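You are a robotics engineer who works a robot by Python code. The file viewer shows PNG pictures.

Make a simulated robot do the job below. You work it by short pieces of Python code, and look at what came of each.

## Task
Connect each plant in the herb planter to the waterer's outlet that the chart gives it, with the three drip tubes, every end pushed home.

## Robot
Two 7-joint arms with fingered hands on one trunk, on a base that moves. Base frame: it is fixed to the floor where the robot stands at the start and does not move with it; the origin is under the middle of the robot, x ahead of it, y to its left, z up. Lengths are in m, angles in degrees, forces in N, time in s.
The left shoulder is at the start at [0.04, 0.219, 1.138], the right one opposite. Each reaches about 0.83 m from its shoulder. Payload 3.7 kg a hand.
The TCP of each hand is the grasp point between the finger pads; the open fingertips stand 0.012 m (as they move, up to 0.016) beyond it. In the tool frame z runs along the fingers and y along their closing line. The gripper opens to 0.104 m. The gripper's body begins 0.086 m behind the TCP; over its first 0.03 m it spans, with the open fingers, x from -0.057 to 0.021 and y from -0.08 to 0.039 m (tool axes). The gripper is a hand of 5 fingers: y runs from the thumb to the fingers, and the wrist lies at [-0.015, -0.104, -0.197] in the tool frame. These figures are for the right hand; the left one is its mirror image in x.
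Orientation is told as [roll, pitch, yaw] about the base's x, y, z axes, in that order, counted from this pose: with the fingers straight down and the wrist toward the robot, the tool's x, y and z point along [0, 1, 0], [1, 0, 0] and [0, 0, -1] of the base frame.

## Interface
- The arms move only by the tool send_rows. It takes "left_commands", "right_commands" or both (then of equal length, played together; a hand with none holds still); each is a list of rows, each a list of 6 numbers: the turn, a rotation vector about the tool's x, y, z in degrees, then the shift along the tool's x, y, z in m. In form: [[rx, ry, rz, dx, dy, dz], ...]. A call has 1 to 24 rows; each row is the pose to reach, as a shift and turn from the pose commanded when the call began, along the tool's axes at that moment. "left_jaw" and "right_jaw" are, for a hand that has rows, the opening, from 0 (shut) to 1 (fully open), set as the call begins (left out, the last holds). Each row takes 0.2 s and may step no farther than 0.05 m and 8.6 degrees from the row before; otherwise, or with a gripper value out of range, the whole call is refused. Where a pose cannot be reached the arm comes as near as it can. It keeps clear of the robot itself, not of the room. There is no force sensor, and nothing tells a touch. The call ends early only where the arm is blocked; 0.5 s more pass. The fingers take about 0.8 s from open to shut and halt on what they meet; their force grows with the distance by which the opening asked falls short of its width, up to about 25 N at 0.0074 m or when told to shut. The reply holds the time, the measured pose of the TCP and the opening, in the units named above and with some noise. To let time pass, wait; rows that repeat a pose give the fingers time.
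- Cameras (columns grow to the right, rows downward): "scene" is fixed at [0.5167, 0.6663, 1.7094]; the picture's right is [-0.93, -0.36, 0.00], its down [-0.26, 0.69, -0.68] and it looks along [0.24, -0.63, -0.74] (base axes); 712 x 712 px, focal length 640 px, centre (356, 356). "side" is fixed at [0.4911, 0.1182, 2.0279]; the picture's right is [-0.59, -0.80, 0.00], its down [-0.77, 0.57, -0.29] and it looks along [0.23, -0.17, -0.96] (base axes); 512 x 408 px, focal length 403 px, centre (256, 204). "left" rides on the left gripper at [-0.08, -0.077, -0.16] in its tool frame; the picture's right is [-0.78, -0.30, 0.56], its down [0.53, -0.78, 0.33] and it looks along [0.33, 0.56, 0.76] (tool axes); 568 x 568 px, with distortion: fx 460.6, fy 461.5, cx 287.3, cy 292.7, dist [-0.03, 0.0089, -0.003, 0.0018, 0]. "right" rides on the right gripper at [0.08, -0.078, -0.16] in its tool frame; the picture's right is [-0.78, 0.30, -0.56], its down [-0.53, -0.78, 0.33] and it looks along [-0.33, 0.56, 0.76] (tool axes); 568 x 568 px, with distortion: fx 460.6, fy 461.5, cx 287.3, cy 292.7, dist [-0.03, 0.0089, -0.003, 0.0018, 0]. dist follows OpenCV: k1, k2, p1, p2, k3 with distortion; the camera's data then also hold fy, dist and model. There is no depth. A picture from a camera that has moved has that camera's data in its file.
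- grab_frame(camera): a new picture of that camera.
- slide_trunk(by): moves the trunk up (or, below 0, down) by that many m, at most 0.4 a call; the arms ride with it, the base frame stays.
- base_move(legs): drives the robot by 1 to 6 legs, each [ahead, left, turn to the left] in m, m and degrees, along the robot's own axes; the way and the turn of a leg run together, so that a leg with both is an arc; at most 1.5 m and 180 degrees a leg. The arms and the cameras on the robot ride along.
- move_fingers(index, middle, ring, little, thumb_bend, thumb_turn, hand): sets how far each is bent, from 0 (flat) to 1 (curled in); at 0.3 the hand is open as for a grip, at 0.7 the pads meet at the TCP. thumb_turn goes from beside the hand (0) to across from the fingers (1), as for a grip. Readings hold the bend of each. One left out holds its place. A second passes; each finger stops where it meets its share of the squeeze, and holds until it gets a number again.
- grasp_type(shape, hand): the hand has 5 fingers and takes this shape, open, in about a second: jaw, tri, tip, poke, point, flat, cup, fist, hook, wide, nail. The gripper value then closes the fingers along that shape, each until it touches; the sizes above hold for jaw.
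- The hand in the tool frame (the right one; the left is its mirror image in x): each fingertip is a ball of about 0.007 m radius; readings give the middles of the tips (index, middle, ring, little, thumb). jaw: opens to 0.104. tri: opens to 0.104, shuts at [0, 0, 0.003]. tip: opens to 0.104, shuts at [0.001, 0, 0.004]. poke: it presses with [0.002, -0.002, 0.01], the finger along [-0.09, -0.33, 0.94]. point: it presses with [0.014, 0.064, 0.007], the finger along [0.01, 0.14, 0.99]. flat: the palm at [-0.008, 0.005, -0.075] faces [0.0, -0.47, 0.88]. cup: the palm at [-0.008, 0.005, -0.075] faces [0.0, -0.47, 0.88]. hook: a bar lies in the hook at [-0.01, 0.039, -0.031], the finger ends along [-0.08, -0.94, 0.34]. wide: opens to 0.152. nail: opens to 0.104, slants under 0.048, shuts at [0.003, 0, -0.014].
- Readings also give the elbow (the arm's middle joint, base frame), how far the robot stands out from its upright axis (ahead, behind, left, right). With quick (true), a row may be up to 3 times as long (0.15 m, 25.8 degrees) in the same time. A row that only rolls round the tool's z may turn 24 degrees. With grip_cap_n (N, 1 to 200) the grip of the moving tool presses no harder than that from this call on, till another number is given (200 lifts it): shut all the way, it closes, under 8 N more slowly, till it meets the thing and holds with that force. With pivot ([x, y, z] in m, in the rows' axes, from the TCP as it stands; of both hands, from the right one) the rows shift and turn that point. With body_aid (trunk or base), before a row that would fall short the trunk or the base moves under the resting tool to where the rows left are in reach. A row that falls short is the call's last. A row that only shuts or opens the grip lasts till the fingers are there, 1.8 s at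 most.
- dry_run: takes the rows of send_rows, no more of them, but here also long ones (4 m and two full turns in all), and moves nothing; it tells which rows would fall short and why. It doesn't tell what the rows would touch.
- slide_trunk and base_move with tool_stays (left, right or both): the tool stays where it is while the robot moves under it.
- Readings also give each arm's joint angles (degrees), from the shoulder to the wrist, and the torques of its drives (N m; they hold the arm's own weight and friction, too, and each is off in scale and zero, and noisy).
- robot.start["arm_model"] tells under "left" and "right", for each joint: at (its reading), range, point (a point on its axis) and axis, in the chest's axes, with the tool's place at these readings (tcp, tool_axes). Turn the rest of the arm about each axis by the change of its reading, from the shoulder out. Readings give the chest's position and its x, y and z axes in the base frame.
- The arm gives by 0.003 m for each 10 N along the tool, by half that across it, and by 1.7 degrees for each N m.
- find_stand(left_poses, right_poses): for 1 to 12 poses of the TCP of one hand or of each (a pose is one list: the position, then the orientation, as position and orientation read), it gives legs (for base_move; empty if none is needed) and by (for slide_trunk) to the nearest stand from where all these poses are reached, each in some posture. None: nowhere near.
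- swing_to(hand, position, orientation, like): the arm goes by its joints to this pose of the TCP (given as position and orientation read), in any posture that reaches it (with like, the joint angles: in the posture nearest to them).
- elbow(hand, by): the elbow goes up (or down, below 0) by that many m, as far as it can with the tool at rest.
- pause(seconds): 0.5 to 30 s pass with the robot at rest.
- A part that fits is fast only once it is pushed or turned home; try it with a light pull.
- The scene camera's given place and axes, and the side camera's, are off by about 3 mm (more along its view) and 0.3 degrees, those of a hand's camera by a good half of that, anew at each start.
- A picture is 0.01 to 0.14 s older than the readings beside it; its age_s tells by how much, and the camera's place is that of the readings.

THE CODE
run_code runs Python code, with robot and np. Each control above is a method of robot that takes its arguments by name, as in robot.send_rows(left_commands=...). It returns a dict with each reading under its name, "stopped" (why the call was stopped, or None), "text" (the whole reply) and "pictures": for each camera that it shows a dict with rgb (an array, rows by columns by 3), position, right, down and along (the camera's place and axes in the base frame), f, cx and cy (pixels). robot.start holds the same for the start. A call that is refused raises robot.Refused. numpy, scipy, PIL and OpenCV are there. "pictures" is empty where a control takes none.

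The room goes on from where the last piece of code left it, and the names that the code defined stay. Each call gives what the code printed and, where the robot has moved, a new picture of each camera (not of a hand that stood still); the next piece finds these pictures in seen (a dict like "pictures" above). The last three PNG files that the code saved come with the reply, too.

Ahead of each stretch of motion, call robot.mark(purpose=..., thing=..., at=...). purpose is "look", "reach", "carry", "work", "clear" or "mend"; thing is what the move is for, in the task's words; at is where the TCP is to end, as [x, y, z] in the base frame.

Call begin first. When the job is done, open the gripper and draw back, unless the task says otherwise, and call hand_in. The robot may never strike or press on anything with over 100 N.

Request:
begin()

```text
The code runs in /workdir/runs/start0.
t: 0.0
left_position: [0.4317, 0.222, 1.2669]
left_orientation: [-0.1, 0.0, -0.1]
left_grip_width: 0.1036
left_shape: jaw
left_bend: [0.3, 0.3, 0.3, 0.3, 0.3, 0.97]
left_fingertips: [[-0.0058, 0.0582, 0.003], [0.0114, 0.0588, 0.004], [0.0285, 0.0597, -0.0004], [0.0423, 0.0567, -0.0195], [0.0008, -0.0592, 0.0017]]
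left_joint angles: [123.8, 46.5, -68.8, 97.0, 90.2, -109.0, 50.2]
left_joint torques: [11.81, -3.34, 3.98, -2.39, -0.55, 0.55, 0.03]
left_elbow: [0.2314, 0.439, 1.2738]
right_position: [0.4484, -0.2019, 1.2696]
right_orientation: [-0.1, 0.1, 0.0]
right_grip_width: 0.1037
right_shape: jaw
right_bend: [0.3, 0.3, 0.3, 0.3, 0.3, 0.97]
right_fingertips: [[0.006, 0.0571, 0.0025], [-0.0119, 0.0593, 0.0042], [-0.0283, 0.0589, -0.0004], [-0.0432, 0.057, -0.0192], [0.0, -0.0594, 0.0017]]
right_joint angles: [143.5, 43.9, -98.5, 93.4, -78.0, 92.3, -131.1]
right_joint torques: [9.68, -4.03, 4.78, -3.72, -0.74, -0.48, 0.03]
right_elbow: [0.1849, -0.4232, 1.3314]
trunk travel left (down, up): [-0.375, 0.096]
robot x, y, heading: [-0.0026, 0.0005, -0.0]
stands out: [0.525, 0.36, 0.512, 0.495]
chest position: [0.001, 0.0001, 1.1372]
chest axes: [[1.0, 0.0, -0.0015], [0.0, 1.0, -0.0001], [0.0015, 0.0001, 1.0]]
at 0 s; pictures: scene, right, left, side
```

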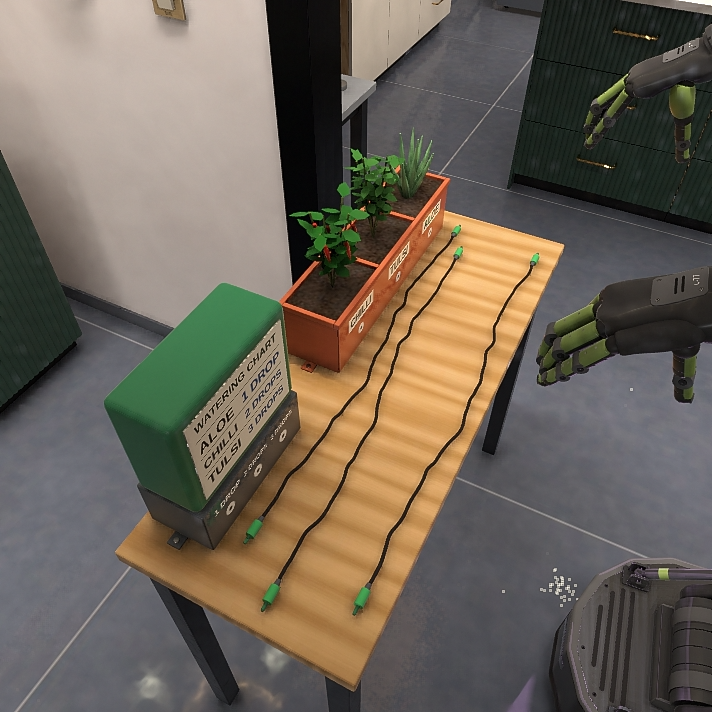

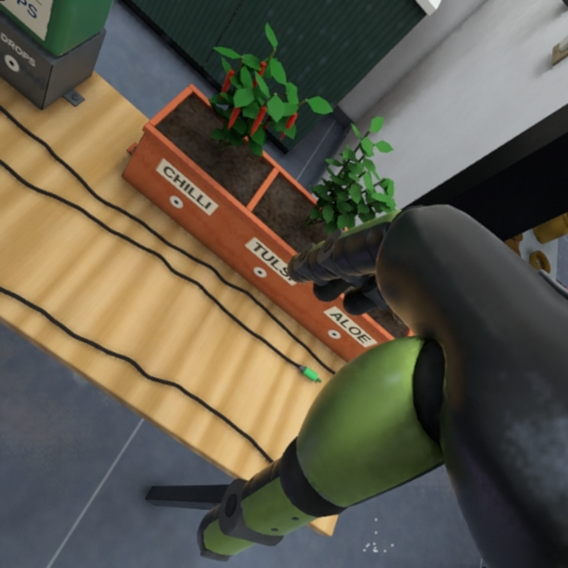

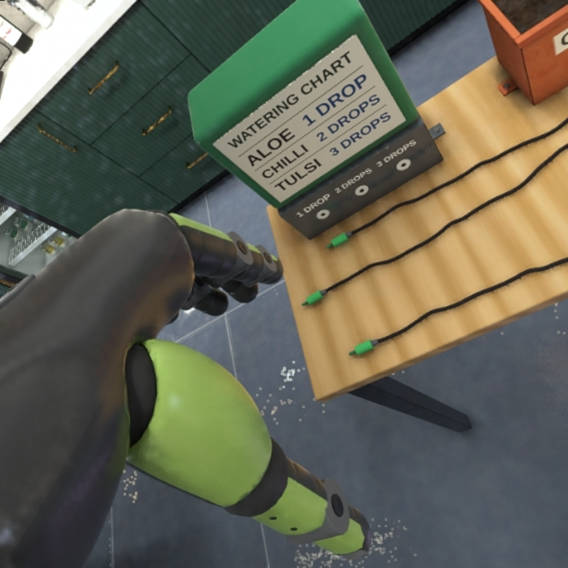

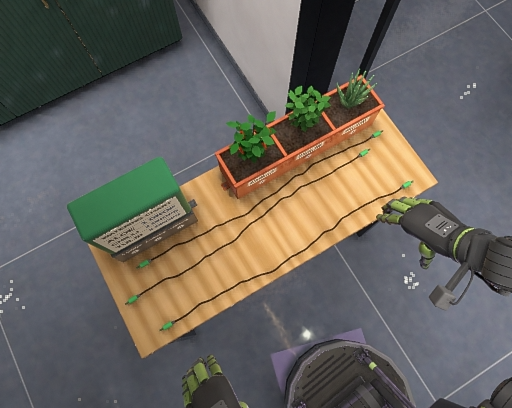

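```python
import numpy as np, cv2, json
from PIL import Image
S=robot.start
print(S.keys())
for k,p in S['pictures'].items():
    print(k,{a:(b if a!='rgb' else b.shape) for a,b in p.items()})
print(json.dumps(S['arm_model'],default=str))
P0=S['pictures']
def crop(p,x0,y0,x1,y1,s,name):
    im=Image.fromarray(p['rgb']).crop((x0,y0,x1,y1)).resize((int((x1-x0)*s),int((y1-y0)*s)),Image.BICUBIC)
    im.save(name)
crop(P0['scene'],170,380,410,640,4,'a.png')
crop(P0['scene'],320,180,560,380,4,'b.png')
crop(P0['left'],260,120,460,380,4,'c.png')
```

```text
dict_keys(['stopped', 'text', 't', 'left_position', 'left_orientation', 'left_grip_width', 'left_shape', 'left_bend', 'left_fingertips', 'left_joint angles', 'left_joint torques', 'left_elbow', 'right_position', 'right_orientation', 'right_grip_width', 'right_shape', 'right_bend', 'right_fingertips', 'right_joint angles', 'right_joint torques', 'right_elbow', 'trunk travel left (down, up)', 'robot x, y, heading', 'stands out', 'chest position', 'chest axes', 'pictures', 'arm_model'])
scene {'position': array([0.5167, 0.6663, 1.7094]), 'right': array([-0.9337, -0.358 ,  0.    ]), 'down': array([-0.2637,  0.6878, -0.6763]), 'along': array([ 0.2421, -0.6315, -0.7366]), 'f': 639.8, 'cx': 356.0, 'cy': 356.0, 'age_s': 0.036, 'rgb': (712, 712, 3)}
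right {'position': array([ 0.3705, -0.1213,  1.4305]), 'right': array([ 0.2959, -0.7758,  0.5573]), 'down': array([-0.7783, -0.5341, -0.3303]), 'along': array([ 0.554 , -0.336 , -0.7618]), 'f': 460.6, 'cx': 287.3, 'cy': 292.7, 'fy': 461.5, 'dist': array([-0.03  ,  0.0089, -0.003 ,  0.0018,  0.    ]), 'model': 'radial', 'age_s': 0.036, 'rgb': (568, 568, 3)}
left {'position': array([0.3535, 0.14  , 1.4276]), 'right': array([-0.2962, -0.7771, -0.5553]), 'down': array([-0.778 ,  0.5337, -0.3318]), 'along': array([ 0.5541,  0.3337, -0.7626]), 'f': 460.6, 'cx': 287.3, 'cy': 292.7, 'fy': 461.5, 'dist': array([-0.03  ,  0.0089, -0.003 ,  0.0018,  0.    ]), 'model': 'radial', 'age_s': 0.046, 'rgb': (568, 568, 3)}
side {'position': array([0.4911, 0.1182, 2.0279]), 'right': array([-0.5949, -0.8038,  0.    ]), 'down': array([-0.7703,  0.5701, -0.2857]), 'along': array([ 0.2296, -0.1699, -0.9583]), 'f': 403.0, 'cx': 256.0, 'cy': 204.0, 'age_s': 0.038, 'rgb': (408, 512, 3)}
{"left": {"at": [123.81, 46.45, -68.83, 96.99, 90.15, -108.97, 50.25], "range": [[-66.0, 170.0], [-23.0, 147.0], [-147.0, 147.0], [2.0, 144.0], [-164.0, 164.0], [-115.0, 115.0], [-172.0, 172.0]], "point": [[0.0383, 0.1505, 0.0007], [0.0383, 0.219, 0.0007], [0.0927, 0.288, 0.0372], [0.2269, 0.4361, 0.1361], [0.266, 0.3809, 0.2039], [0.3233, 0.2364, 0.3283], [0.3564, 0.2363, 0.2844]], "axis": [[0.0, -1.0, -0.0001], [-0.5577, -0.0001, 0.8301], [-0.5719, -0.7248, -0.3843], [0.7373, -0.2487, -0.6281], [-0.2874, 0.7259, -0.6248], [-0.6134, -0.6405, -0.462], [-0.6023, 0.0009, 0.7983]], "slides": [false, false, false, false, false, false, false], "tcp": [0.4278, 0.2211, 0.1311], "tool_axes": [[-0.0006, 1.0, -0.0016], [1.0, 0.0006, 0.0006], [0.0006, -0.0016, -1.0]]}, "right": {"at": [143.54, 43.91, -98.53, 93.44, -78.01, 92.32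, -131.11], "range": [[-66.0, 170.0], [-23.0, 147.0], [-147.0, 147.0], [2.0, 144.0], [-164.0, 164.0], [-115.0, 115.0], [-172.0, 172.0]], "point": [[0.0383, -0.1507, 0.0006], [0.0383, -0.2192, 0.0006], [0.079, -0.2852, 0.0558], [0.1843, -0.425, 0.1939], [0.2403, -0.3674, 0.2462], [0.3398, -0.2176, 0.3315], [0.373, -0.2176, 0.2877]], "axis": [[0.0, -1.0, -0.0001], [0.8052, 0.0, -0.593], [0.4272, -0.6936, 0.58], [-0.7352, 0.1069, 0.6693], [0.4996, 0.7528, 0.4286], [-0.6008, 0.6576, -0.4545], [0.6033, 0.0, -0.7975]], "slides": [false, false, false, false, false, false, false], "tcp": [0.4446, -0.2026, 0.1345], "tool_axes": [[0.0002, 1.0, 0.0001], [1.0, -0.0002, 0.0019], [0.0019, 0.0001, -1.0]]}}
at 0 s; pictures: a.png, b.png, c.png
```

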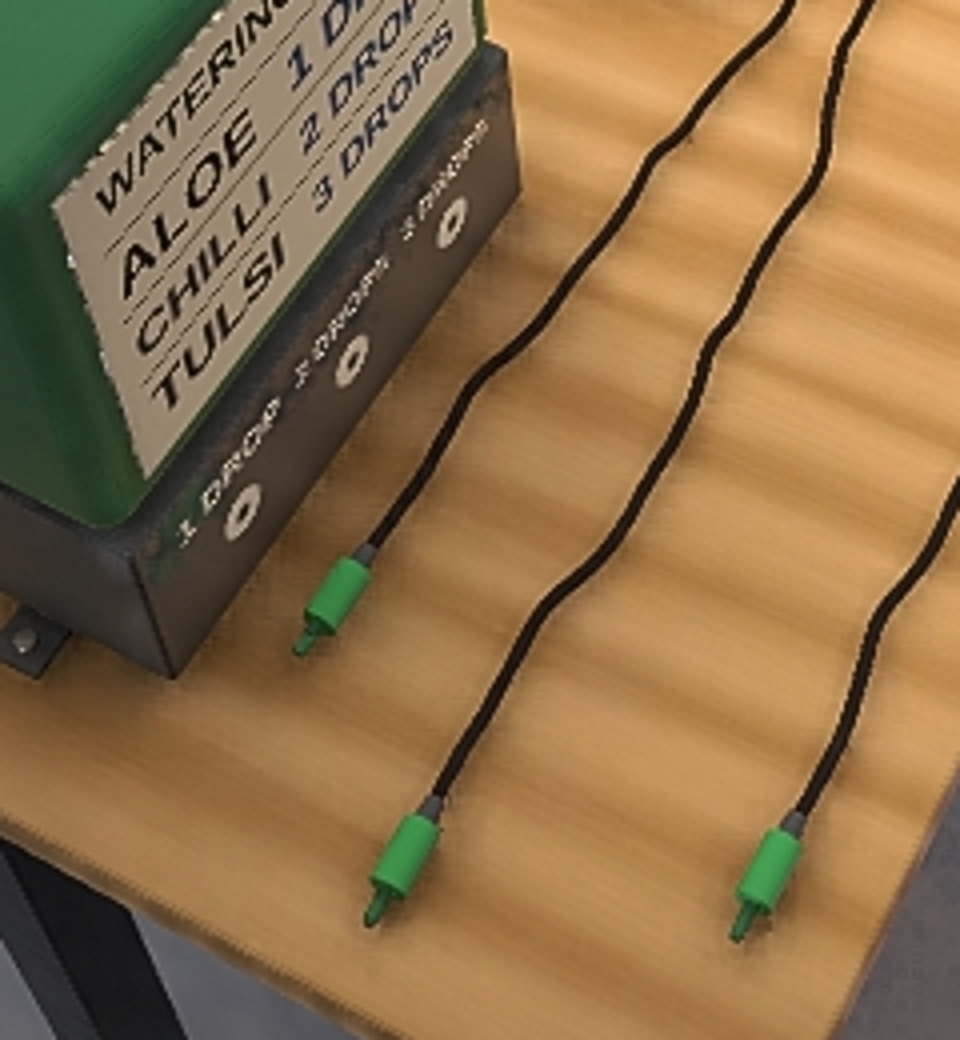

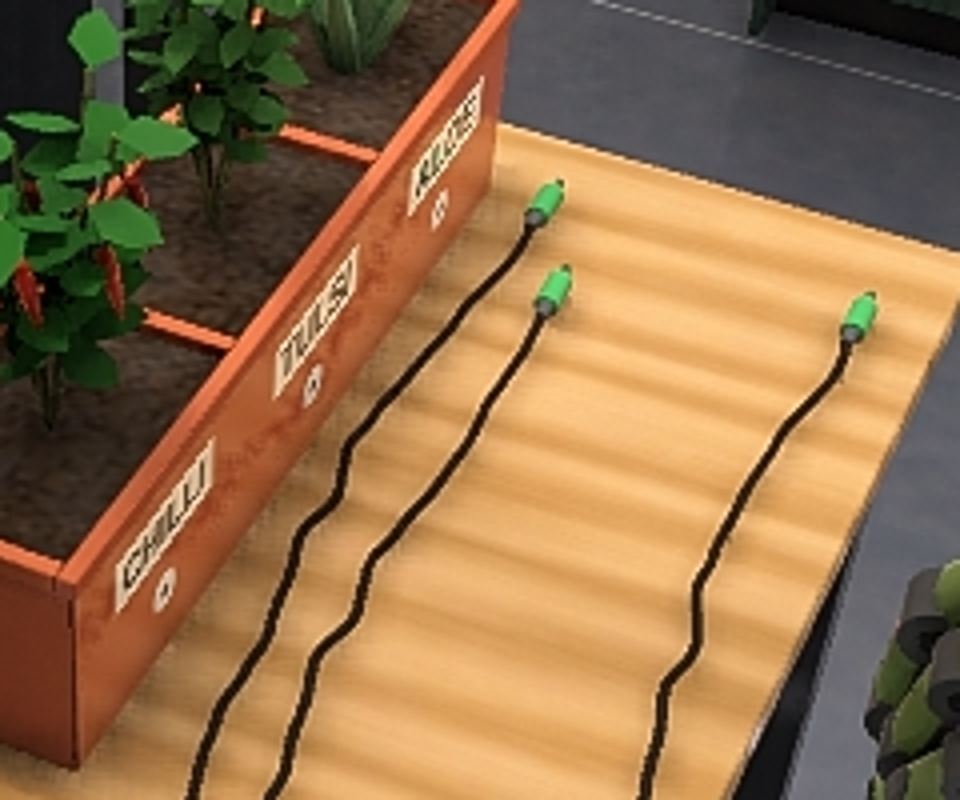

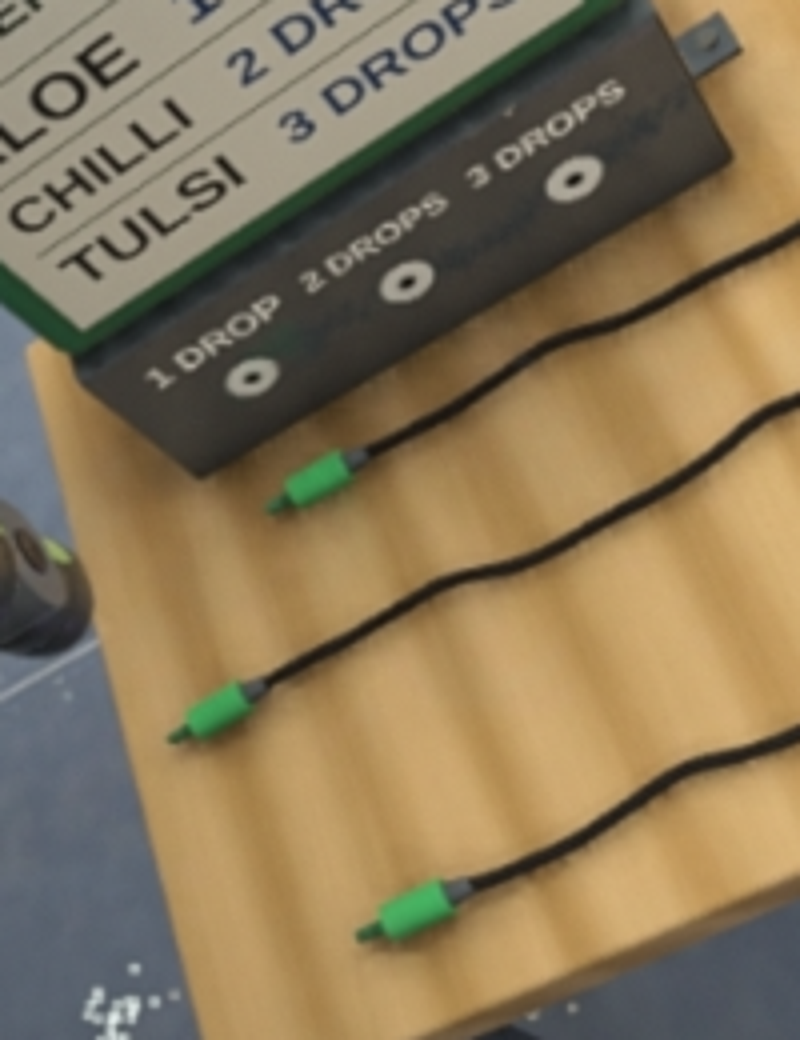

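```python
from scipy.spatial.transform import Rotation as Rot
def Kd(p):
    K=np.array([[p['f'],0,p['cx']],[0,p.get('fy',p['f']),p['cy']],[0,0,1.]])
    return K,np.array(p.get('dist',np.zeros(5)),float)
def Rc(p):
    M=np.array([p['right'],p['down'],p['along']],float)
    U,_,Vt=np.linalg.svd(M); return U@Vt
def ray(p,u,v):
    K,d=Kd(p)
    n=cv2.undistortPoints(np.array([[[u,v]]],float),K,d)[0,0]
    r=Rc(p).T@np.array([n[0],n[1],1]); return np.array(p['position'],float),r/np.linalg.norm(r)
def proj(p,X):
    X=np.atleast_2d(np.array(X,float)); K,d=Kd(p)
    c=(X-p['position'])@Rc(p).T
    return cv2.projectPoints(c,np.zeros(3),np.zeros(3),K,d)[0][:,0]
def tri(obs):
    A=np.zeros((3,3));b=np.zeros(3);rs=[]
    for p,u,v in obs:
        o,r=ray(p,u,v);M=np.eye(3)-np.outer(r,r);A+=M;b+=M@o;rs.append((o,M))
    X=np.linalg.solve(A,b)
    return X,[round(float(np.linalg.norm(M@(X-o)))*1000,1) for o,M in rs]
def onz(p,u,v,z):
    o,r=ray(p,u,v);return o+r*(z-o[2])/r[2]
np.set_printoptions(precision=4,suppress=True,linewidth=160)
crop(P0['right'],120,130,380,410,4,'a.png')
crop(P0['side'],70,180,230,370,6,'b.png')
crop(P0['side'],220,80,450,230,5,'c.png')
```

```text
at 0 s; pictures: a.png, b.png, c.png
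```

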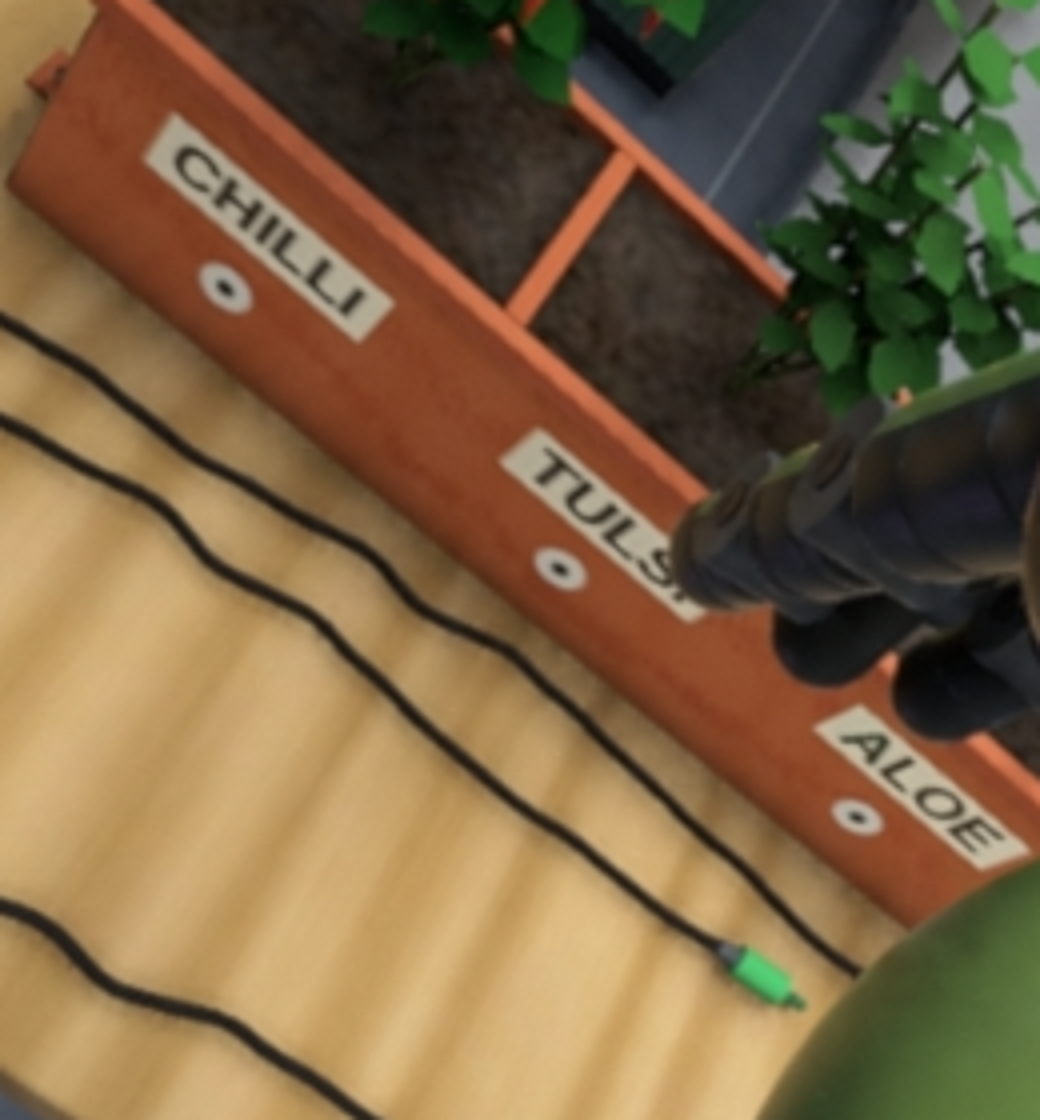

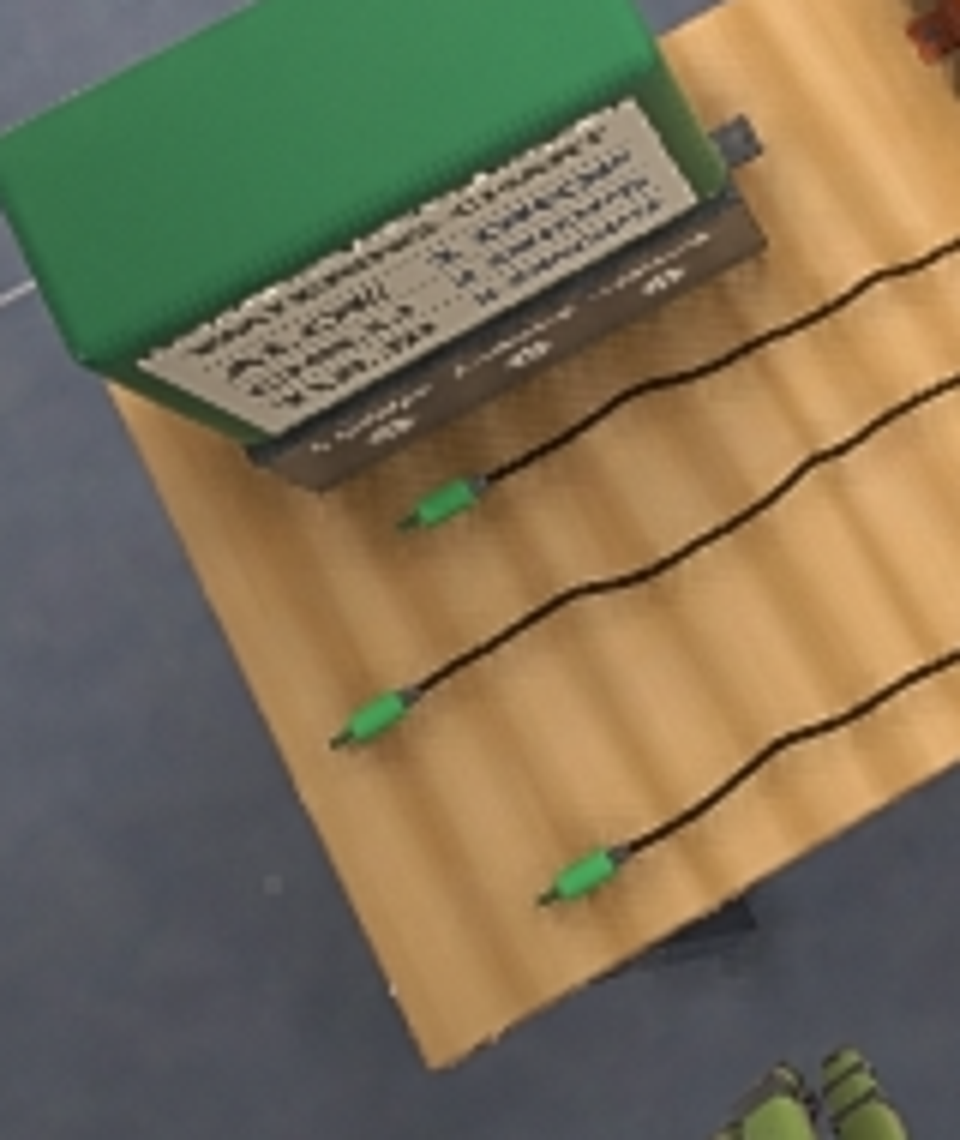

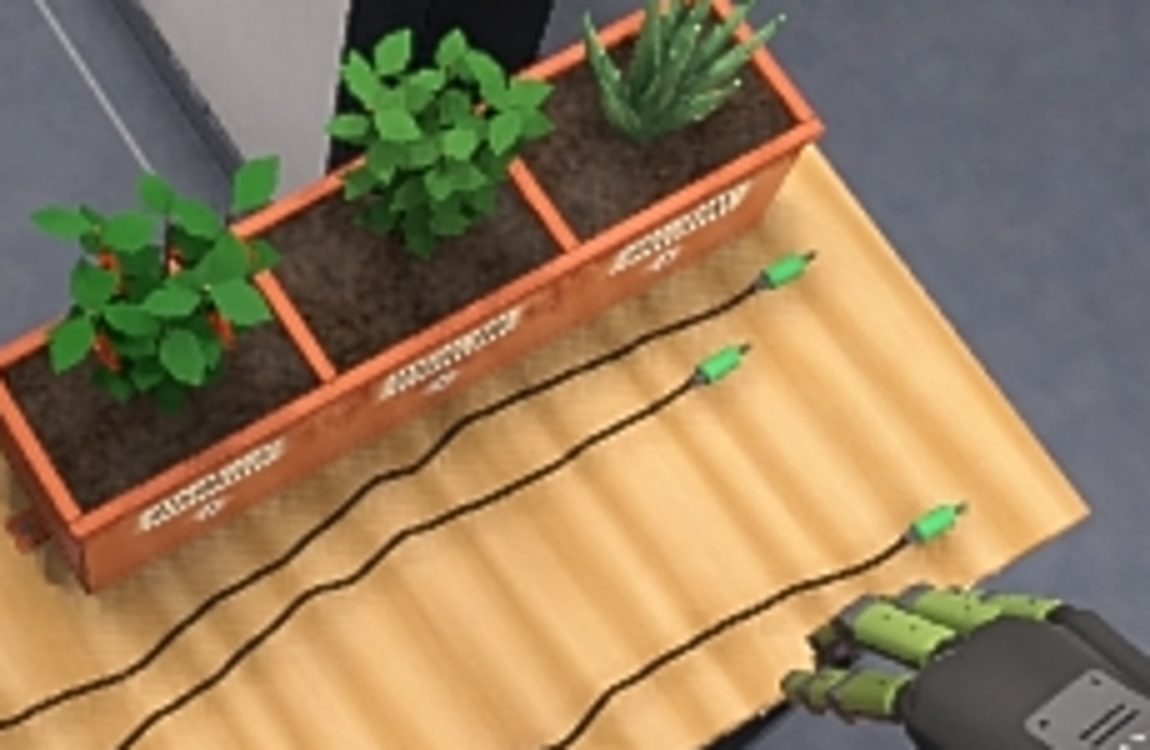

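```python
sc,sd,cl,cr=P0['scene'],P0['side'],P0['left'],P0['right']
def c(p,x0,y0,s): return lambda x,y:(p,x0+x/s,y0+y/s)
sa=c(sc,170,380,4);sb=c(sc,320,180,4);la=c(cl,260,120,4);ra=c(cr,120,130,4);da=c(sd,70,180,6);db=c(sd,220,80,5)
F={
'o1':[sa(242,513),la(252,377),da(391,429)],
'o2':[sa(351,361),la(407,282),da(529,354)],
'o3':[sa(451,222),la(574,179),da(662,281)],
'chilli':[sb(164,590),ra(226,288),db(210,510)],
'tulsi':[sb(313,385),ra(560,569),db(442,382)],
'aloe':[sb(440,209),ra(857,817),db(664,260)],
'AL':[sa(337,596),la(319,480),da(445,502)],
'BL':[sa(405,855),la(218,711),da(375,716)],
'CL':[sa(769,868),la(417,910),da(584,874)],
'ALtip':[sa(299,653),la(268,509),da(399,527)],
'BLtip':[sa(369,923),la(170,740),da(331,745)],
'CLtip':[sa(735,939),la(358,936),da(539,901)],
'ALback':[sa(372,546),la(368,454),da(487,481)],
'BLback':[sa(438,798),la(266,683),da(417,692)],
'CLback':[sa(798,813),la(471,885),da(628,851)],
'AR':[sb(546,202),db(785,270)],
'BR':[sb(554,290),db(719,364),ra(764,976)],
'CR':[sb(859,316),db(935,523)],
'BRtip':[sb(568,265),db(749,346),ra(805,1006)],
'ARtip':[sb(562,179),db(816,254)],
'CRtip':[sb(872,293),db(968,507)],
'wFL':[sa(175,679),la(203,477),da(320,491)],
'wFR':[sa(521,192),la(733,158),da(767,243)],
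'pFL':[sb(77,768),ra(9,183),db(90,592)],
'pTL':[sb(68,587),db(78,533)],
'tNL':[(sc,356,686),(cl,316,400),da(433,1069)],
'tNR':[(sc,564,245),(cr,332,535),db(1089,513)],
}
X={}
for k,o in F.items():
    X[k],e=tri(o);print(k,X[k],e)
```

```text
o1 [0.868  0.2827 0.8451] [2.1, 1.1, 1.3]
o2 [0.8598 0.2079 0.8449] [1.8, 1.1, 0.9]
o3 [0.8514 0.1337 0.8454] [1.7, 1.4, 1.1]
chilli [ 0.8211 -0.1513  0.8407] [1.2, 1.0, 1.6]
tulsi [ 0.8026 -0.3221  0.8394] [1.3, 0.9, 1.5]
aloe [ 0.784  -0.4926  0.8388] [1.2, 1.6, 1.8]
AL [0.8315 0.2853 0.8086] [1.9, 0.6, 1.6]
BL [0.762  0.3677 0.8102] [1.6, 0.8, 2.1]
CL [0.6389 0.3256 0.8094] [1.0, 1.1, 2.0]
ALtip [0.8347 0.3109 0.808 ] [2.2, 0.7, 1.6]
BLtip [0.7636 0.3931 0.8088] [1.6, 0.6, 1.5]
CLtip [0.6421 0.3514 0.8066] [1.4, 0.6, 1.0]
ALback [0.828 0.262 0.809] [1.5, 0.9, 1.7]
BLback [0.7601 0.3444 0.8099] [1.5, 1.6, 2.3]
CLback [0.6359 0.3028 0.8093] [0.7, 1.0, 1.5]
AR [ 0.7392 -0.5703  0.8017] [1.3, 1.3]
BR [ 0.7137 -0.4927  0.8012] [1.2, 2.6, 2.3]
CR [ 0.5475 -0.5282  0.8032] [0.4, 0.4]
BRtip [ 0.7116 -0.5166  0.8019] [0.9, 2.5, 2.1]
ARtip [ 0.7357 -0.5944  0.8026] [1.1, 1.1]
CRtip [ 0.5437 -0.5538  0.8013] [0.3, 0.3]
wFL [0.8761 0.3342 0.8011] [2.4, 1.2, 1.6]
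wFR [0.8488 0.0795 0.8003] [3.4, 2.0, 1.6]
pFL [ 0.8327 -0.0643  0.8001] [2.1, 0.4, 1.7]
pTL [ 0.8325 -0.0618  0.9219] [1.1, 1.1]
tNL [0.6076 0.4344 0.7998] [2.0, 0.3, 2.0]
tNR [ 0.4934 -0.6231  0.7894] [0.6, 2.6, 2.0]
at 0 s; pictures: none, as the robot has not moved
```

```python
def grab(cam,n=1):
    ps=[]
    for i in range(n):
        r=robot.grab_frame(camera=cam)
        ps.append(r['pictures'][cam])
    p=dict(ps[-1]); p['rgb']=np.mean([q['rgb'].astype(float) for q in ps],0).round().astype(np.uint8)
    p['spread']=np.std([q['position'] for q in ps],0)
    for k in ['position','right','down','along']: p[k]=np.mean([q[k] for q in ps],0)
    p['r']={k:v for k,v in r.items() if k!='pictures'}
    return p
Q0={k:grab(k,4) for k in ['scene','side','left','right']}
for k in Q0: print(k,Q0[k]['position'],Q0[k]['spread'])
print(Q0['left']['r']['text'])
crop(Q0['side'],370,180,512,330,7,'a.png')
crop(Q0['scene'],520,240,712,420,5,'b.png')
crop(Q0['scene'],560,10,712,180,6,'c.png')
```

```text
scene [0.5167 0.6663 1.7094] [0. 0. 0.]
side [0.4911 0.1182 2.0279] [0. 0. 0.]
left [0.3535 0.14   1.4276] [0. 0. 0.]
right [ 0.3705 -0.1213  1.4305] [0. 0. 0.]
taken
at 0 s; pictures: a.png, b.png, c.png
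```

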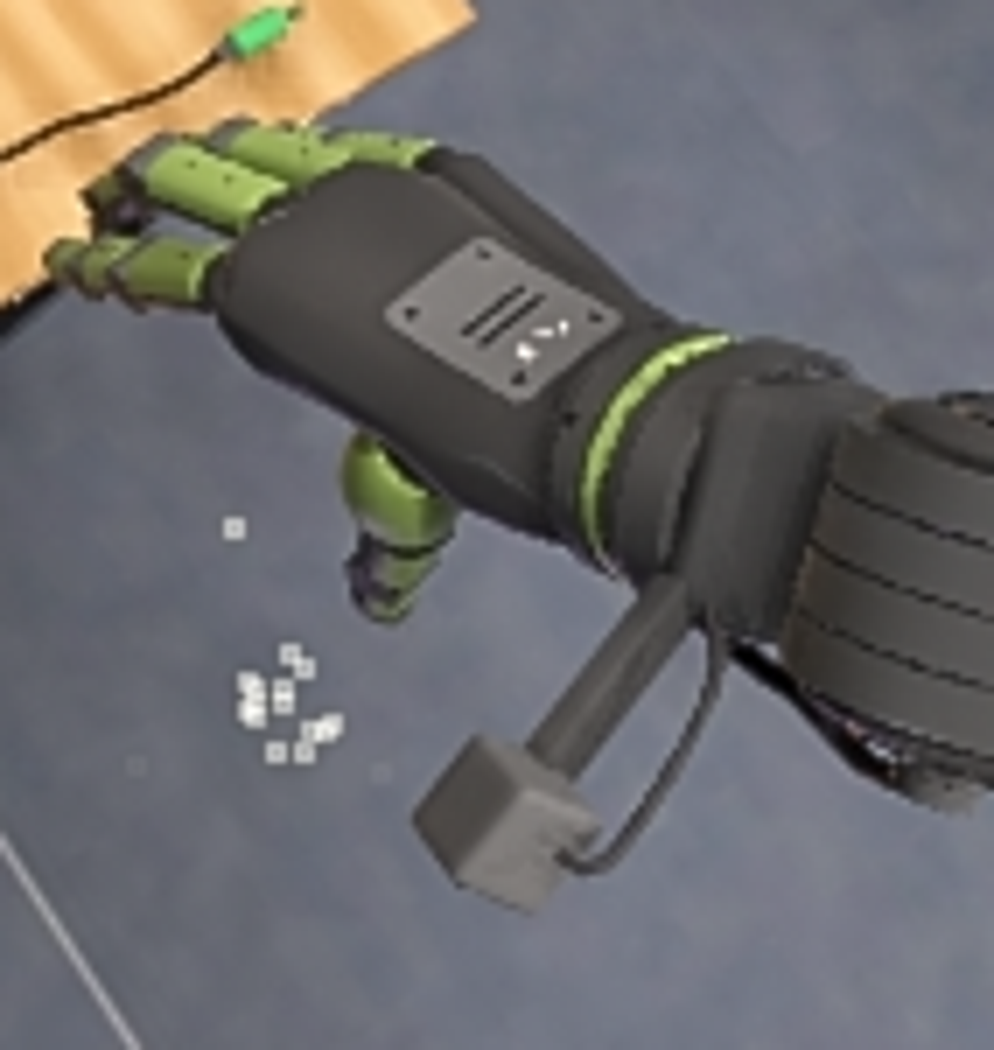

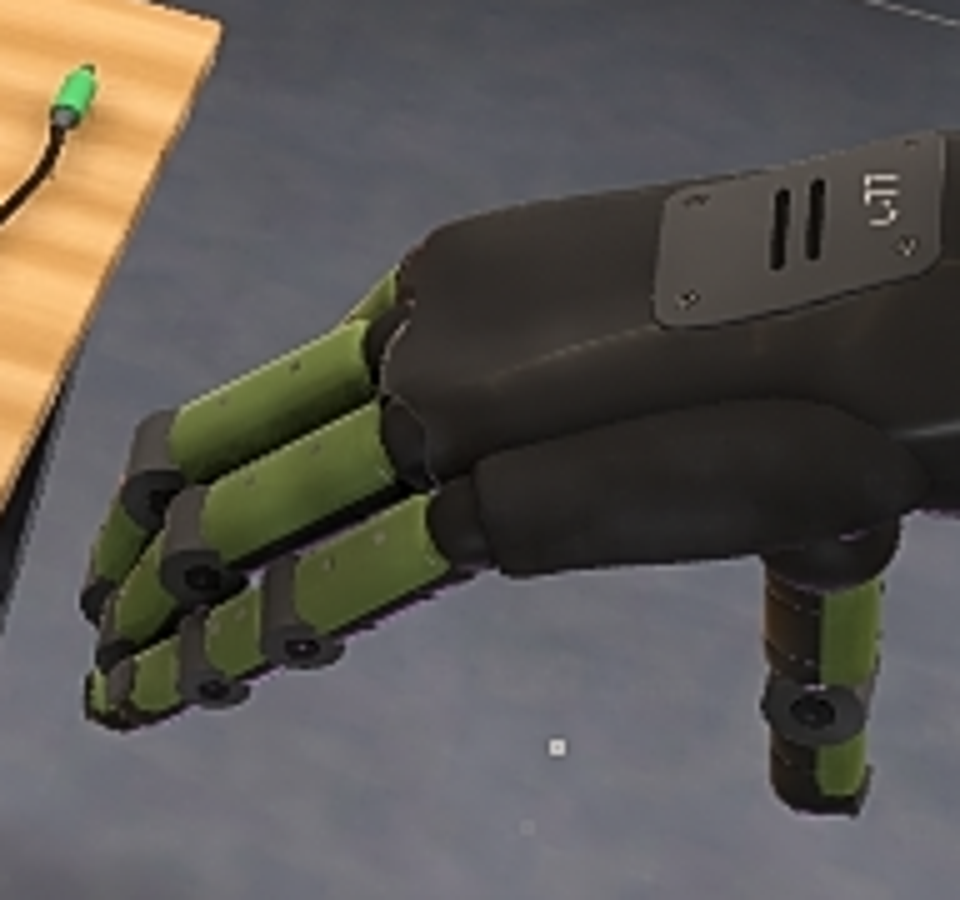

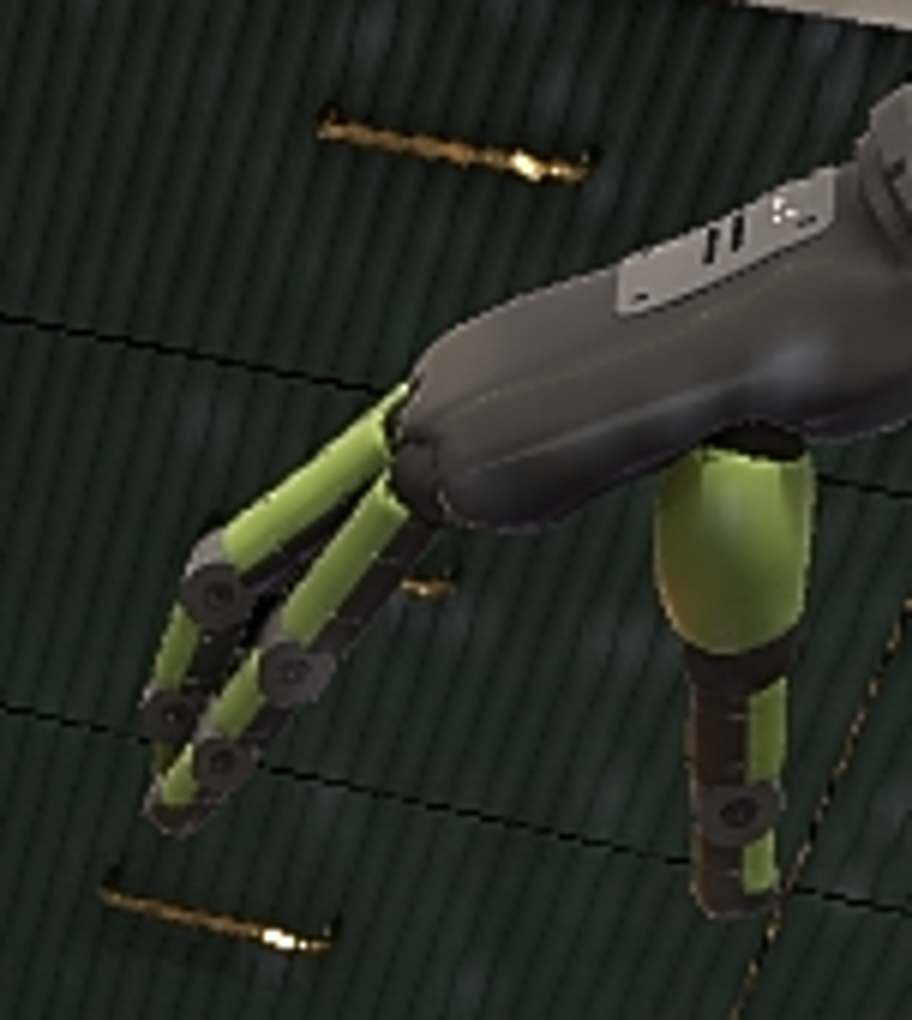

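```python
from scipy.optimize import least_squares
# bundle adjustment of start views
cams={'scene':sc,'side':sd,'left':cl,'right':cr}
def cname(p):
    for k,v in cams.items():
        if v is p: return k
def adj(p,e):
    q=dict(p); R=Rot.from_rotvec(e[3:6]).as_matrix()
    q['position']=p['position']+e[:3]
    for k in ['right','down','along']: q[k]=R@p[k]
    return q
keys=[k for k in F if k not in('tNL','tNR')]
def res(v):
    E={k:v[6*i:6*i+6] for i,k in enumerate(cams)}
    C={k:adj(cams[k],E[k]) for k in cams}
    pts=v[24:].reshape(-1,3); r=[]
    for k,x in zip(keys,pts):
        for p,u,w in F[k]:
            r+=list((proj(C[cname(p)],x)[0]-[u,w])/0.35)
    for k in cams:
        s=1 if k in('scene','side') else 0.6
        r+=list(E[k][:3]/(0.002*s))+list(E[k][3:]/np.radians(0.2*s))
    D=dict(zip(keys,pts))
    zs=np.array([D[k][2] for k in ['AL','BL','CL','AR','BR','CR']]); r+=list((zs-zs.mean())/0.0003)
    zs=np.array([D[k][2] for k in ['o1','o2','o3']]); r+=list((zs-zs.mean())/0.0002)
    zs=np.array([D[k][2] for k in ['chilli','tulsi','aloe']]); r+=list((zs-zs.mean())/0.0002)
    zs=np.array([D[k][2] for k in ['wFL','wFR','pFL']]); r+=list((zs-zs.mean())/0.0005)
    return np.array(r)
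v0=np.r_[np.zeros(24),np.concatenate([X[k] for k in keys])]
so=least_squares(res,v0,loss='soft_l1',x_scale=0.001)
for i,k in enumerate(cams): print(k,so.x[6*i:6*i+3]*1000,np.degrees(so.x[6*i+3:6*i+6]))
X1=dict(zip(keys,so.x[24:].reshape(-1,3)))
for k in keys: print(k,X1[k])
print(np.sqrt(np.mean(so.fun**2)))
AM=S['arm_model']
def fk(h,q,all=False):
    m=AM[h];T=np.eye(4);pts=[]
    for i in range(7):
        a=np.array(m['axis'][i]);a=a/np.linalg.norm(a);p=np.array(m['point'][i])
        pts.append(T[:3,:3]@p+T[:3,3])
        R=Rot.from_rotvec(a*np.radians(q[i]-m['at'][i])).as_matrix()
        M=np.eye(4);M[:3,:3]=R;M[:3,3]=p-R@p;T=T@M
    R=T[:3,:3]@np.array(m['tool_axes']).T;p=T[:3,:3]@np.array(m['tcp'])+T[:3,3]
    return (p,R,pts) if all else (p,R)
R00=np.array([[0,1,0],[1,0,0],[0,0,-1.]]).T
def o2R(o): return Rot.from_euler('xyz',o,degrees=True).as_matrix()@R00
def R2o(R): return Rot.from_matrix(R@R00.T).as_euler('xyz',degrees=True)
UP=np.array([0,0,1.])
def gripR(h,a,th,roll=0):
    a=np.array(a,float);a/=np.linalg.norm(a);t=np.radians(th)
    u=UP-a*(a@UP);u/=np.linalg.norm(u)
    x=np.cos(t)*a+np.sin(t)*u; z=np.sin(t)*a-np.cos(t)*u
    if h=='left':x=-x
    R=np.array([x,np.cross(z,x),z]).T
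    return Rot.from_rotvec(a*np.radians(roll)).as_matrix()@R
```

```text
scene [-1.3121  0.28    2.2342] [-0.1688 -0.054  -0.1115]
side [-0.3749 -0.2476 -0.4659] [-0.085   0.1361 -0.037 ]
left [ 0.0527 -0.1478 -0.2207] [ 0.0392  0.0463 -0.0865]
right [ 0.5172  0.1362 -0.1574] [-0.0128 -0.0354  0.0689]
o1 [0.8644 0.2805 0.8495]
o2 [0.8562 0.2062 0.8495]
o3 [0.848  0.132  0.8496]
chilli [ 0.8163 -0.1511  0.849 ]
tulsi [ 0.7973 -0.3195  0.8491]
aloe [ 0.7787 -0.4878  0.8491]
AL [0.8278 0.2831 0.8135]
BL [0.7592 0.3649 0.8136]
CL [0.6364 0.3231 0.8135]
ALtip [0.8311 0.3087 0.8126]
BLtip [0.7608 0.3904 0.8127]
CLtip [0.6397 0.3493 0.8112]
ALback [0.8245 0.2597 0.8134]
BLback [0.7574 0.3414 0.8135]
CLback [0.6336 0.3005 0.8136]
AR [ 0.7339 -0.5655  0.8135]
BR [ 0.7085 -0.4873  0.8135]
CR [ 0.544  -0.5248  0.8135]
BRtip [ 0.7066 -0.511   0.8139]
ARtip [ 0.7307 -0.5903  0.8136]
CRtip [ 0.5405 -0.551   0.811 ]
wFL [0.8721 0.3317 0.8066]
wFR [0.8441 0.0787 0.8069]
pFL [ 0.8284 -0.0647  0.807 ]
pTL [ 0.8285 -0.0625  0.9284]
0.49515256438663446
at 0 s; pictures: none, as the robot has not moved
```

```python
psi=np.radians(-6.3); N=np.array([np.cos(psi),np.sin(psi),0]); Lf=np.array([-np.sin(psi),np.cos(psi),0])
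def fkj(h,q):
    m=AM[h];R=np.eye(3);t=np.zeros(3);P=[];A=[]
    for i in range(7):
        a=np.array(m['axis'][i]);a=a/np.linalg.norm(a);p=np.array(m['point'][i])
        P.append(R@p+t);A.append(R@a)
        k=np.radians(q[i]-m['at'][i]);Kx=np.array([[0,-a[2],a[1]],[a[2],0,-a[0]],[-a[1],a[0],0]])
        Ri=np.eye(3)+np.sin(k)*Kx+(1-np.cos(k))*Kx@Kx
        t=R@(p-Ri@p)+t;R=R@Ri
    p=R@np.array(m['tcp'])+t;Rt=R@np.array(m['tool_axes']).T
    J=np.array([np.r_[np.cross(a,p-o),a*0.3] for a,o in zip(A,P)]).T
    return p,Rt,J,P
def ik(h,p,R,q0,it=40,cen=0.05):
    q=np.array(q0,float);rg=np.array(AM[h]['range']);mid=rg.mean(1);half=(rg[:,1]-rg[:,0])/2
    for i in range(it):
        pp,Rt,J,_=fkj(h,q);e=np.r_[p-pp,0.3*Rot.from_matrix(R@Rt.T).as_rotvec()]
        Ji=J.T@np.linalg.inv(J@J.T+1e-4*np.eye(6))
        g=-((q-mid)/half)**5*cen*(i<it-6)
        dq=Ji@e+(np.eye(7)-Ji@J)@g
        dq*=min(1,0.2/ (np.abs(dq).max()+1e-9))
        q=np.clip(q+np.degrees(dq),rg[:,0],rg[:,1])
    pp,Rt,J,P=fkj(h,q);e=np.r_[p-pp,0.3*Rot.from_matrix(R@Rt.T).as_rotvec()]
    return q,np.linalg.norm(e),P
def tochest(p,R,b):
    Rb=Rot.from_euler('z',b[2],degrees=True).as_matrix()
    return Rb.T@(p-np.array([b[0],b[1],b[3]])),Rb.T@R
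def follow(h,poses,q,b,start=None,verbose=True):
    p0,R0=fk(h,q)
    for name,p,R in poses:
        p,R=tochest(p,R,b);rv=Rot.from_matrix(R@R0.T).as_rotvec();w=0
        for s in np.linspace(0,1,9)[1:]:
            q,e,P=ik(h,p0+(p-p0)*s,Rot.from_rotvec(rv*s).as_matrix()@R0,q,it=14);w=max(w,e)
        p0,R0=p,R
        if verbose:print('  ',name,q.round(0),'err %.4f'%w,'elbow',P[3].round(2),'wrist',P[5].round(2))
    return q
for b in [(0.2,0.3,-6.3,1.137),(0.22,0.45,-6.3,1.137),(0.2,0.0,0,1.137),(0.2,0.15,0,1.137),(0.22,0.45,-30,1.137)]:
    print(b)
    ps=[]
    for t,o in [('AL','o3'),('BL','o2'),('CL','o1')]:
        ps+=[(t,X1[t],gripR('right',Lf,30)),(o,X1[o]-0.015*N,gripR('right',N,30))]
    follow('right',ps,S['right_joint angles'],b)
```

```text
(0.2, 0.3, -6.3, 1.137)
   AL [  79.   13. -103.   66. -124.   31.  -95.] err 0.0000 elbow [ 0.34 -0.27 -0.07] wrist [ 0.52 -0.06 -0.16]
   o3 [  83.    1. -105.   54. -130.   93.  -21.] err 0.0000 elbow [ 0.35 -0.21 -0.04] wrist [ 0.54  0.01 -0.12]
   BL [  85.    6. -114.   79. -141.   38.  -62.] err 0.0000 elbow [ 0.35 -0.24 -0.04] wrist [ 0.44  0.01 -0.16]
   o2 [  82.  -15. -108.   34. -125.   90.  -24.] err 0.0000 elbow [ 0.34 -0.12 -0.05] wrist [ 0.54  0.08 -0.12]
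   CL [  88.   18. -120.  112. -159.   54.  -41.] err 0.0000 elbow [ 0.35 -0.3  -0.02] wrist [ 0.33 -0.04 -0.16]
   o1 [  78.  -23. -108.   15. -126.   89.  -29.] err 0.0953 elbow [ 0.32 -0.08 -0.06] wrist [ 0.55  0.09 -0.13]
(0.22, 0.45, -6.3, 1.137)
   AL [  79.   35. -102.   76. -111.   25. -114.] err 0.0000 elbow [ 0.3  -0.38 -0.06] wrist [ 0.52 -0.21 -0.16]
   o3 [  80.   26.  -97.   73. -140.   91.  -26.] err 0.0000 elbow [ 0.33 -0.34 -0.05] wrist [ 0.53 -0.14 -0.12]
   BL [  81.   33. -108.   95. -143.   34.  -75.] err 0.0000 elbow [ 0.31 -0.37 -0.05] wrist [ 0.44 -0.14 -0.16]
   o2 [  82.   15. -102.   67. -134.   92.  -21.] err 0.0000 elbow [ 0.35 -0.28 -0.04] wrist [ 0.53 -0.07 -0.12]
   CL [  79.   51. -112.  123. -161.   43.  -64.] err 0.0000 elbow [ 0.25 -0.45 -0.05] wrist [ 0.32 -0.19 -0.16]
   o1 [  82.    2. -102.   56. -133.   94.  -21.] err 0.0000 elbow [ 0.35 -0.21 -0.05] wrist [ 0.53  0.01 -0.12]
(0.2, 0.0, 0, 1.137)
   AL [  71.  -23. -103.    2. -111.   31. -107.] err 0.2287 elbow [ 0.31 -0.08 -0.1 ] wrist [ 0.57  0.03 -0.18]
   o3 [  76.  -23. -109.    2. -125.   94.  -27.] err 0.2963 elbow [ 0.31 -0.08 -0.07] wrist [ 0.58  0.03 -0.13]
   BL [ 138.  -23.  -17.    2.  -36.   62. -172.] err 1.0553 elbow [ 0.22 -0.09  0.23] wrist [0.4  0.02 0.43]
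   o2 [ 170.  -23.  -83.    2. -104.  103. -172.] err 1.2555 elbow [ 0.08 -0.08  0.28] wrist [0.13 0.03 0.55]
   CL [ 170.  -23.  -77.    2.  -98.  110. -172.] err 1.0281 elbow [ 0.08 -0.08  0.28] wrist [0.13 0.03 0.55]
   o1 [ 170.  -23.  -78.    2.  -98.   97. -172.] err 1.0162 elbow [ 0.08 -0.08  0.28] wrist [0.13 0.03 0.55]
(0.2, 0.15, 0, 1.137)
   AL [  79.   -2. -106.   55. -130.   36.  -81.] err 0.0000 elbow [ 0.35 -0.19 -0.07] wrist [ 0.51  0.03 -0.16]
   o3 [  80.  -19. -107.   28. -124.   94.  -22.] err 0.0000 elbow [ 0.33 -0.1  -0.05] wrist [ 0.53  0.1  -0.12]
   BL [  82.  -12. -113.   60. -135.   43.  -62.] err 0.0000 elbow [ 0.34 -0.14 -0.05] wrist [ 0.44  0.12 -0.16]
   o2 [  76.  -23. -106.    2. -128.   90.  -30.] err 0.1881 elbow [ 0.31 -0.08 -0.07] wrist [ 0.58  0.03 -0.13]
   CL [ 170.  -23.  -11.    2.  -36.  115. -172.] err 1.3279 elbow [ 0.07 -0.09  0.29] wrist [0.13 0.02 0.56]
   o1 [ 170.  -23.  -84.    2. -109.   84. -172.] err 1.1160 elbow [ 0.09 -0.08  0.28] wrist [0.13 0.03 0.55]
(0.22, 0.45, -30, 1.137)
   AL [  72.   -6.  -89.   35.  -84.   34. -162.] err 0.0000 elbow [ 0.34 -0.16 -0.09] wrist [ 0.56  0.02 -0.16]
   o3 [  80.  -18. -106.   26. -131.   71.  -44.] err 0.0000 elbow [ 0.33 -0.1  -0.06] wrist [ 0.54  0.08 -0.12]
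   BL [  85.   -2. -115.   69. -113.   21. -101.] err 0.0000 elbow [ 0.35 -0.19 -0.04] wrist [ 0.46  0.05 -0.16]
   o2 [  78.  -23. -104.   18. -133.   75.  -43.] err 0.0798 elbow [ 0.32 -0.08 -0.06] wrist [ 0.54  0.1  -0.13]
   CL [  84.   20. -114.  103. -146.   31.  -75.] err 0.0000 elbow [ 0.34 -0.31 -0.04] wrist [ 0.37 -0.05 -0.16]
   o1 [  76.  -23. -102.   15. -137.   80.  -40.] err 0.1981 elbow [ 0.31 -0.08 -0.07] wrist [ 0.55  0.09 -0.14]
at 0 s; pictures: none, as the robot has not moved
```

```python
print('side corners on floor',[onz(sd,u,v,0)[:2] for u,v in [(0,0),(0,408),(256,408),(512,408),(512,0)]])
print('scene corners on floor',[onz(sc,u,v,0)[:2] for u,v in [(0,712),(356,712),(712,712),(712,356),(712,220)]])
print('cabinet R',onz(sc,510,188,0),onz(sc,690,232,0))
print('legs',onz(sc,492,455,0),onz(sc,228,705,0),onz(cl,468,425,0),onz(cr,148,493,0))
for z in (0.15,0.25,0.35): print('base',z,onz(sd,335,340,z),onz(sd,290,385,z),onz(sc,555,670,z),onz(sc,600,572,z))
print('wall',onz(sd,265,110,0),onz(sd,300,115,0),onz(sd,360,60,0))
print('left counter',onz(cl,10,300,0),onz(cl,200,190,0))
print('tank top',tri([(sc,104,403),(cl,192,133),da(82,362)]),tri([(sc,282,303),da(665,70)]))
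print('chart',tri([sa(147,480),la(84,330),da(275,437)]),tri([sa(54,203),da(139,360),(cl,213,144)]))
print('base top',tri([sa(130,545),la(75,362),da(268,465)]))
Image.fromarray(Q0['side']['rgb']).resize((1280,1020),Image.BICUBIC).save('a.png')
Image.fromarray(Q0['left']['rgb']).resize((1136,1136),Image.BICUBIC).save('b.png')
```

```text
side corners on floor [array([2.9769, 0.248 ]), array([0.8912, 1.2752]), array([0.1964, 0.3364]), array([-0.4985, -0.6024]), array([ 1.0933, -2.297 ])]
scene corners on floor [array([1.4612, 0.5901]), array([0.6632, 0.2842]), array([-0.1348, -0.0218]), array([-0.1271, -1.2614]), array([-0.1216, -2.1504])]
cabinet R [ 0.7815 -2.0804  0.    ] [-0.0316 -2.0203  0.    ]
legs [ 0.5224 -0.5552  0.    ] [0.9575 0.3807 0.    ] [0.6344 0.3804 0.    ] [ 0.5308 -0.5635  0.    ]
base 0.15 [ 0.2295 -0.1224  0.15  ] [0.2033 0.1498 0.15  ] [0.2573 0.0748 0.15  ] [ 0.1886 -0.1996  0.15  ]
base 0.25 [ 0.2434 -0.1095  0.25  ] [0.2186 0.1481 0.25  ] [0.274  0.1128 0.25  ] [ 0.2097 -0.1441  0.25  ]
base 0.35 [ 0.2573 -0.0967  0.35  ] [0.234  0.1465 0.35  ] [0.2906 0.1507 0.35  ] [ 0.2307 -0.0886  0.35  ]
wall [ 1.3917 -0.6115  0.    ] [ 1.2495 -0.7507  0.    ] [ 1.3232 -1.258   0.    ]
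left counter [2.7521 2.856  0.    ] [2.2718 1.0275 0.    ]
tank top (array([0.9164, 0.3364, 1.104 ]), [44.3, 12.7, 33.4]) (array([0.851 , 0.0816, 1.0941]), [1.7, 1.7])
chart (array([0.8733, 0.3169, 0.9212]), [1.3, 1.3, 0.6]) (array([0.8754, 0.3159, 1.0813]), [1.8, 1.6, 0.2])
base top (array([0.8728, 0.3313, 0.9057]), [3.6, 4.7, 3.5])
at 0 s; pictures: a.png, b.png
```

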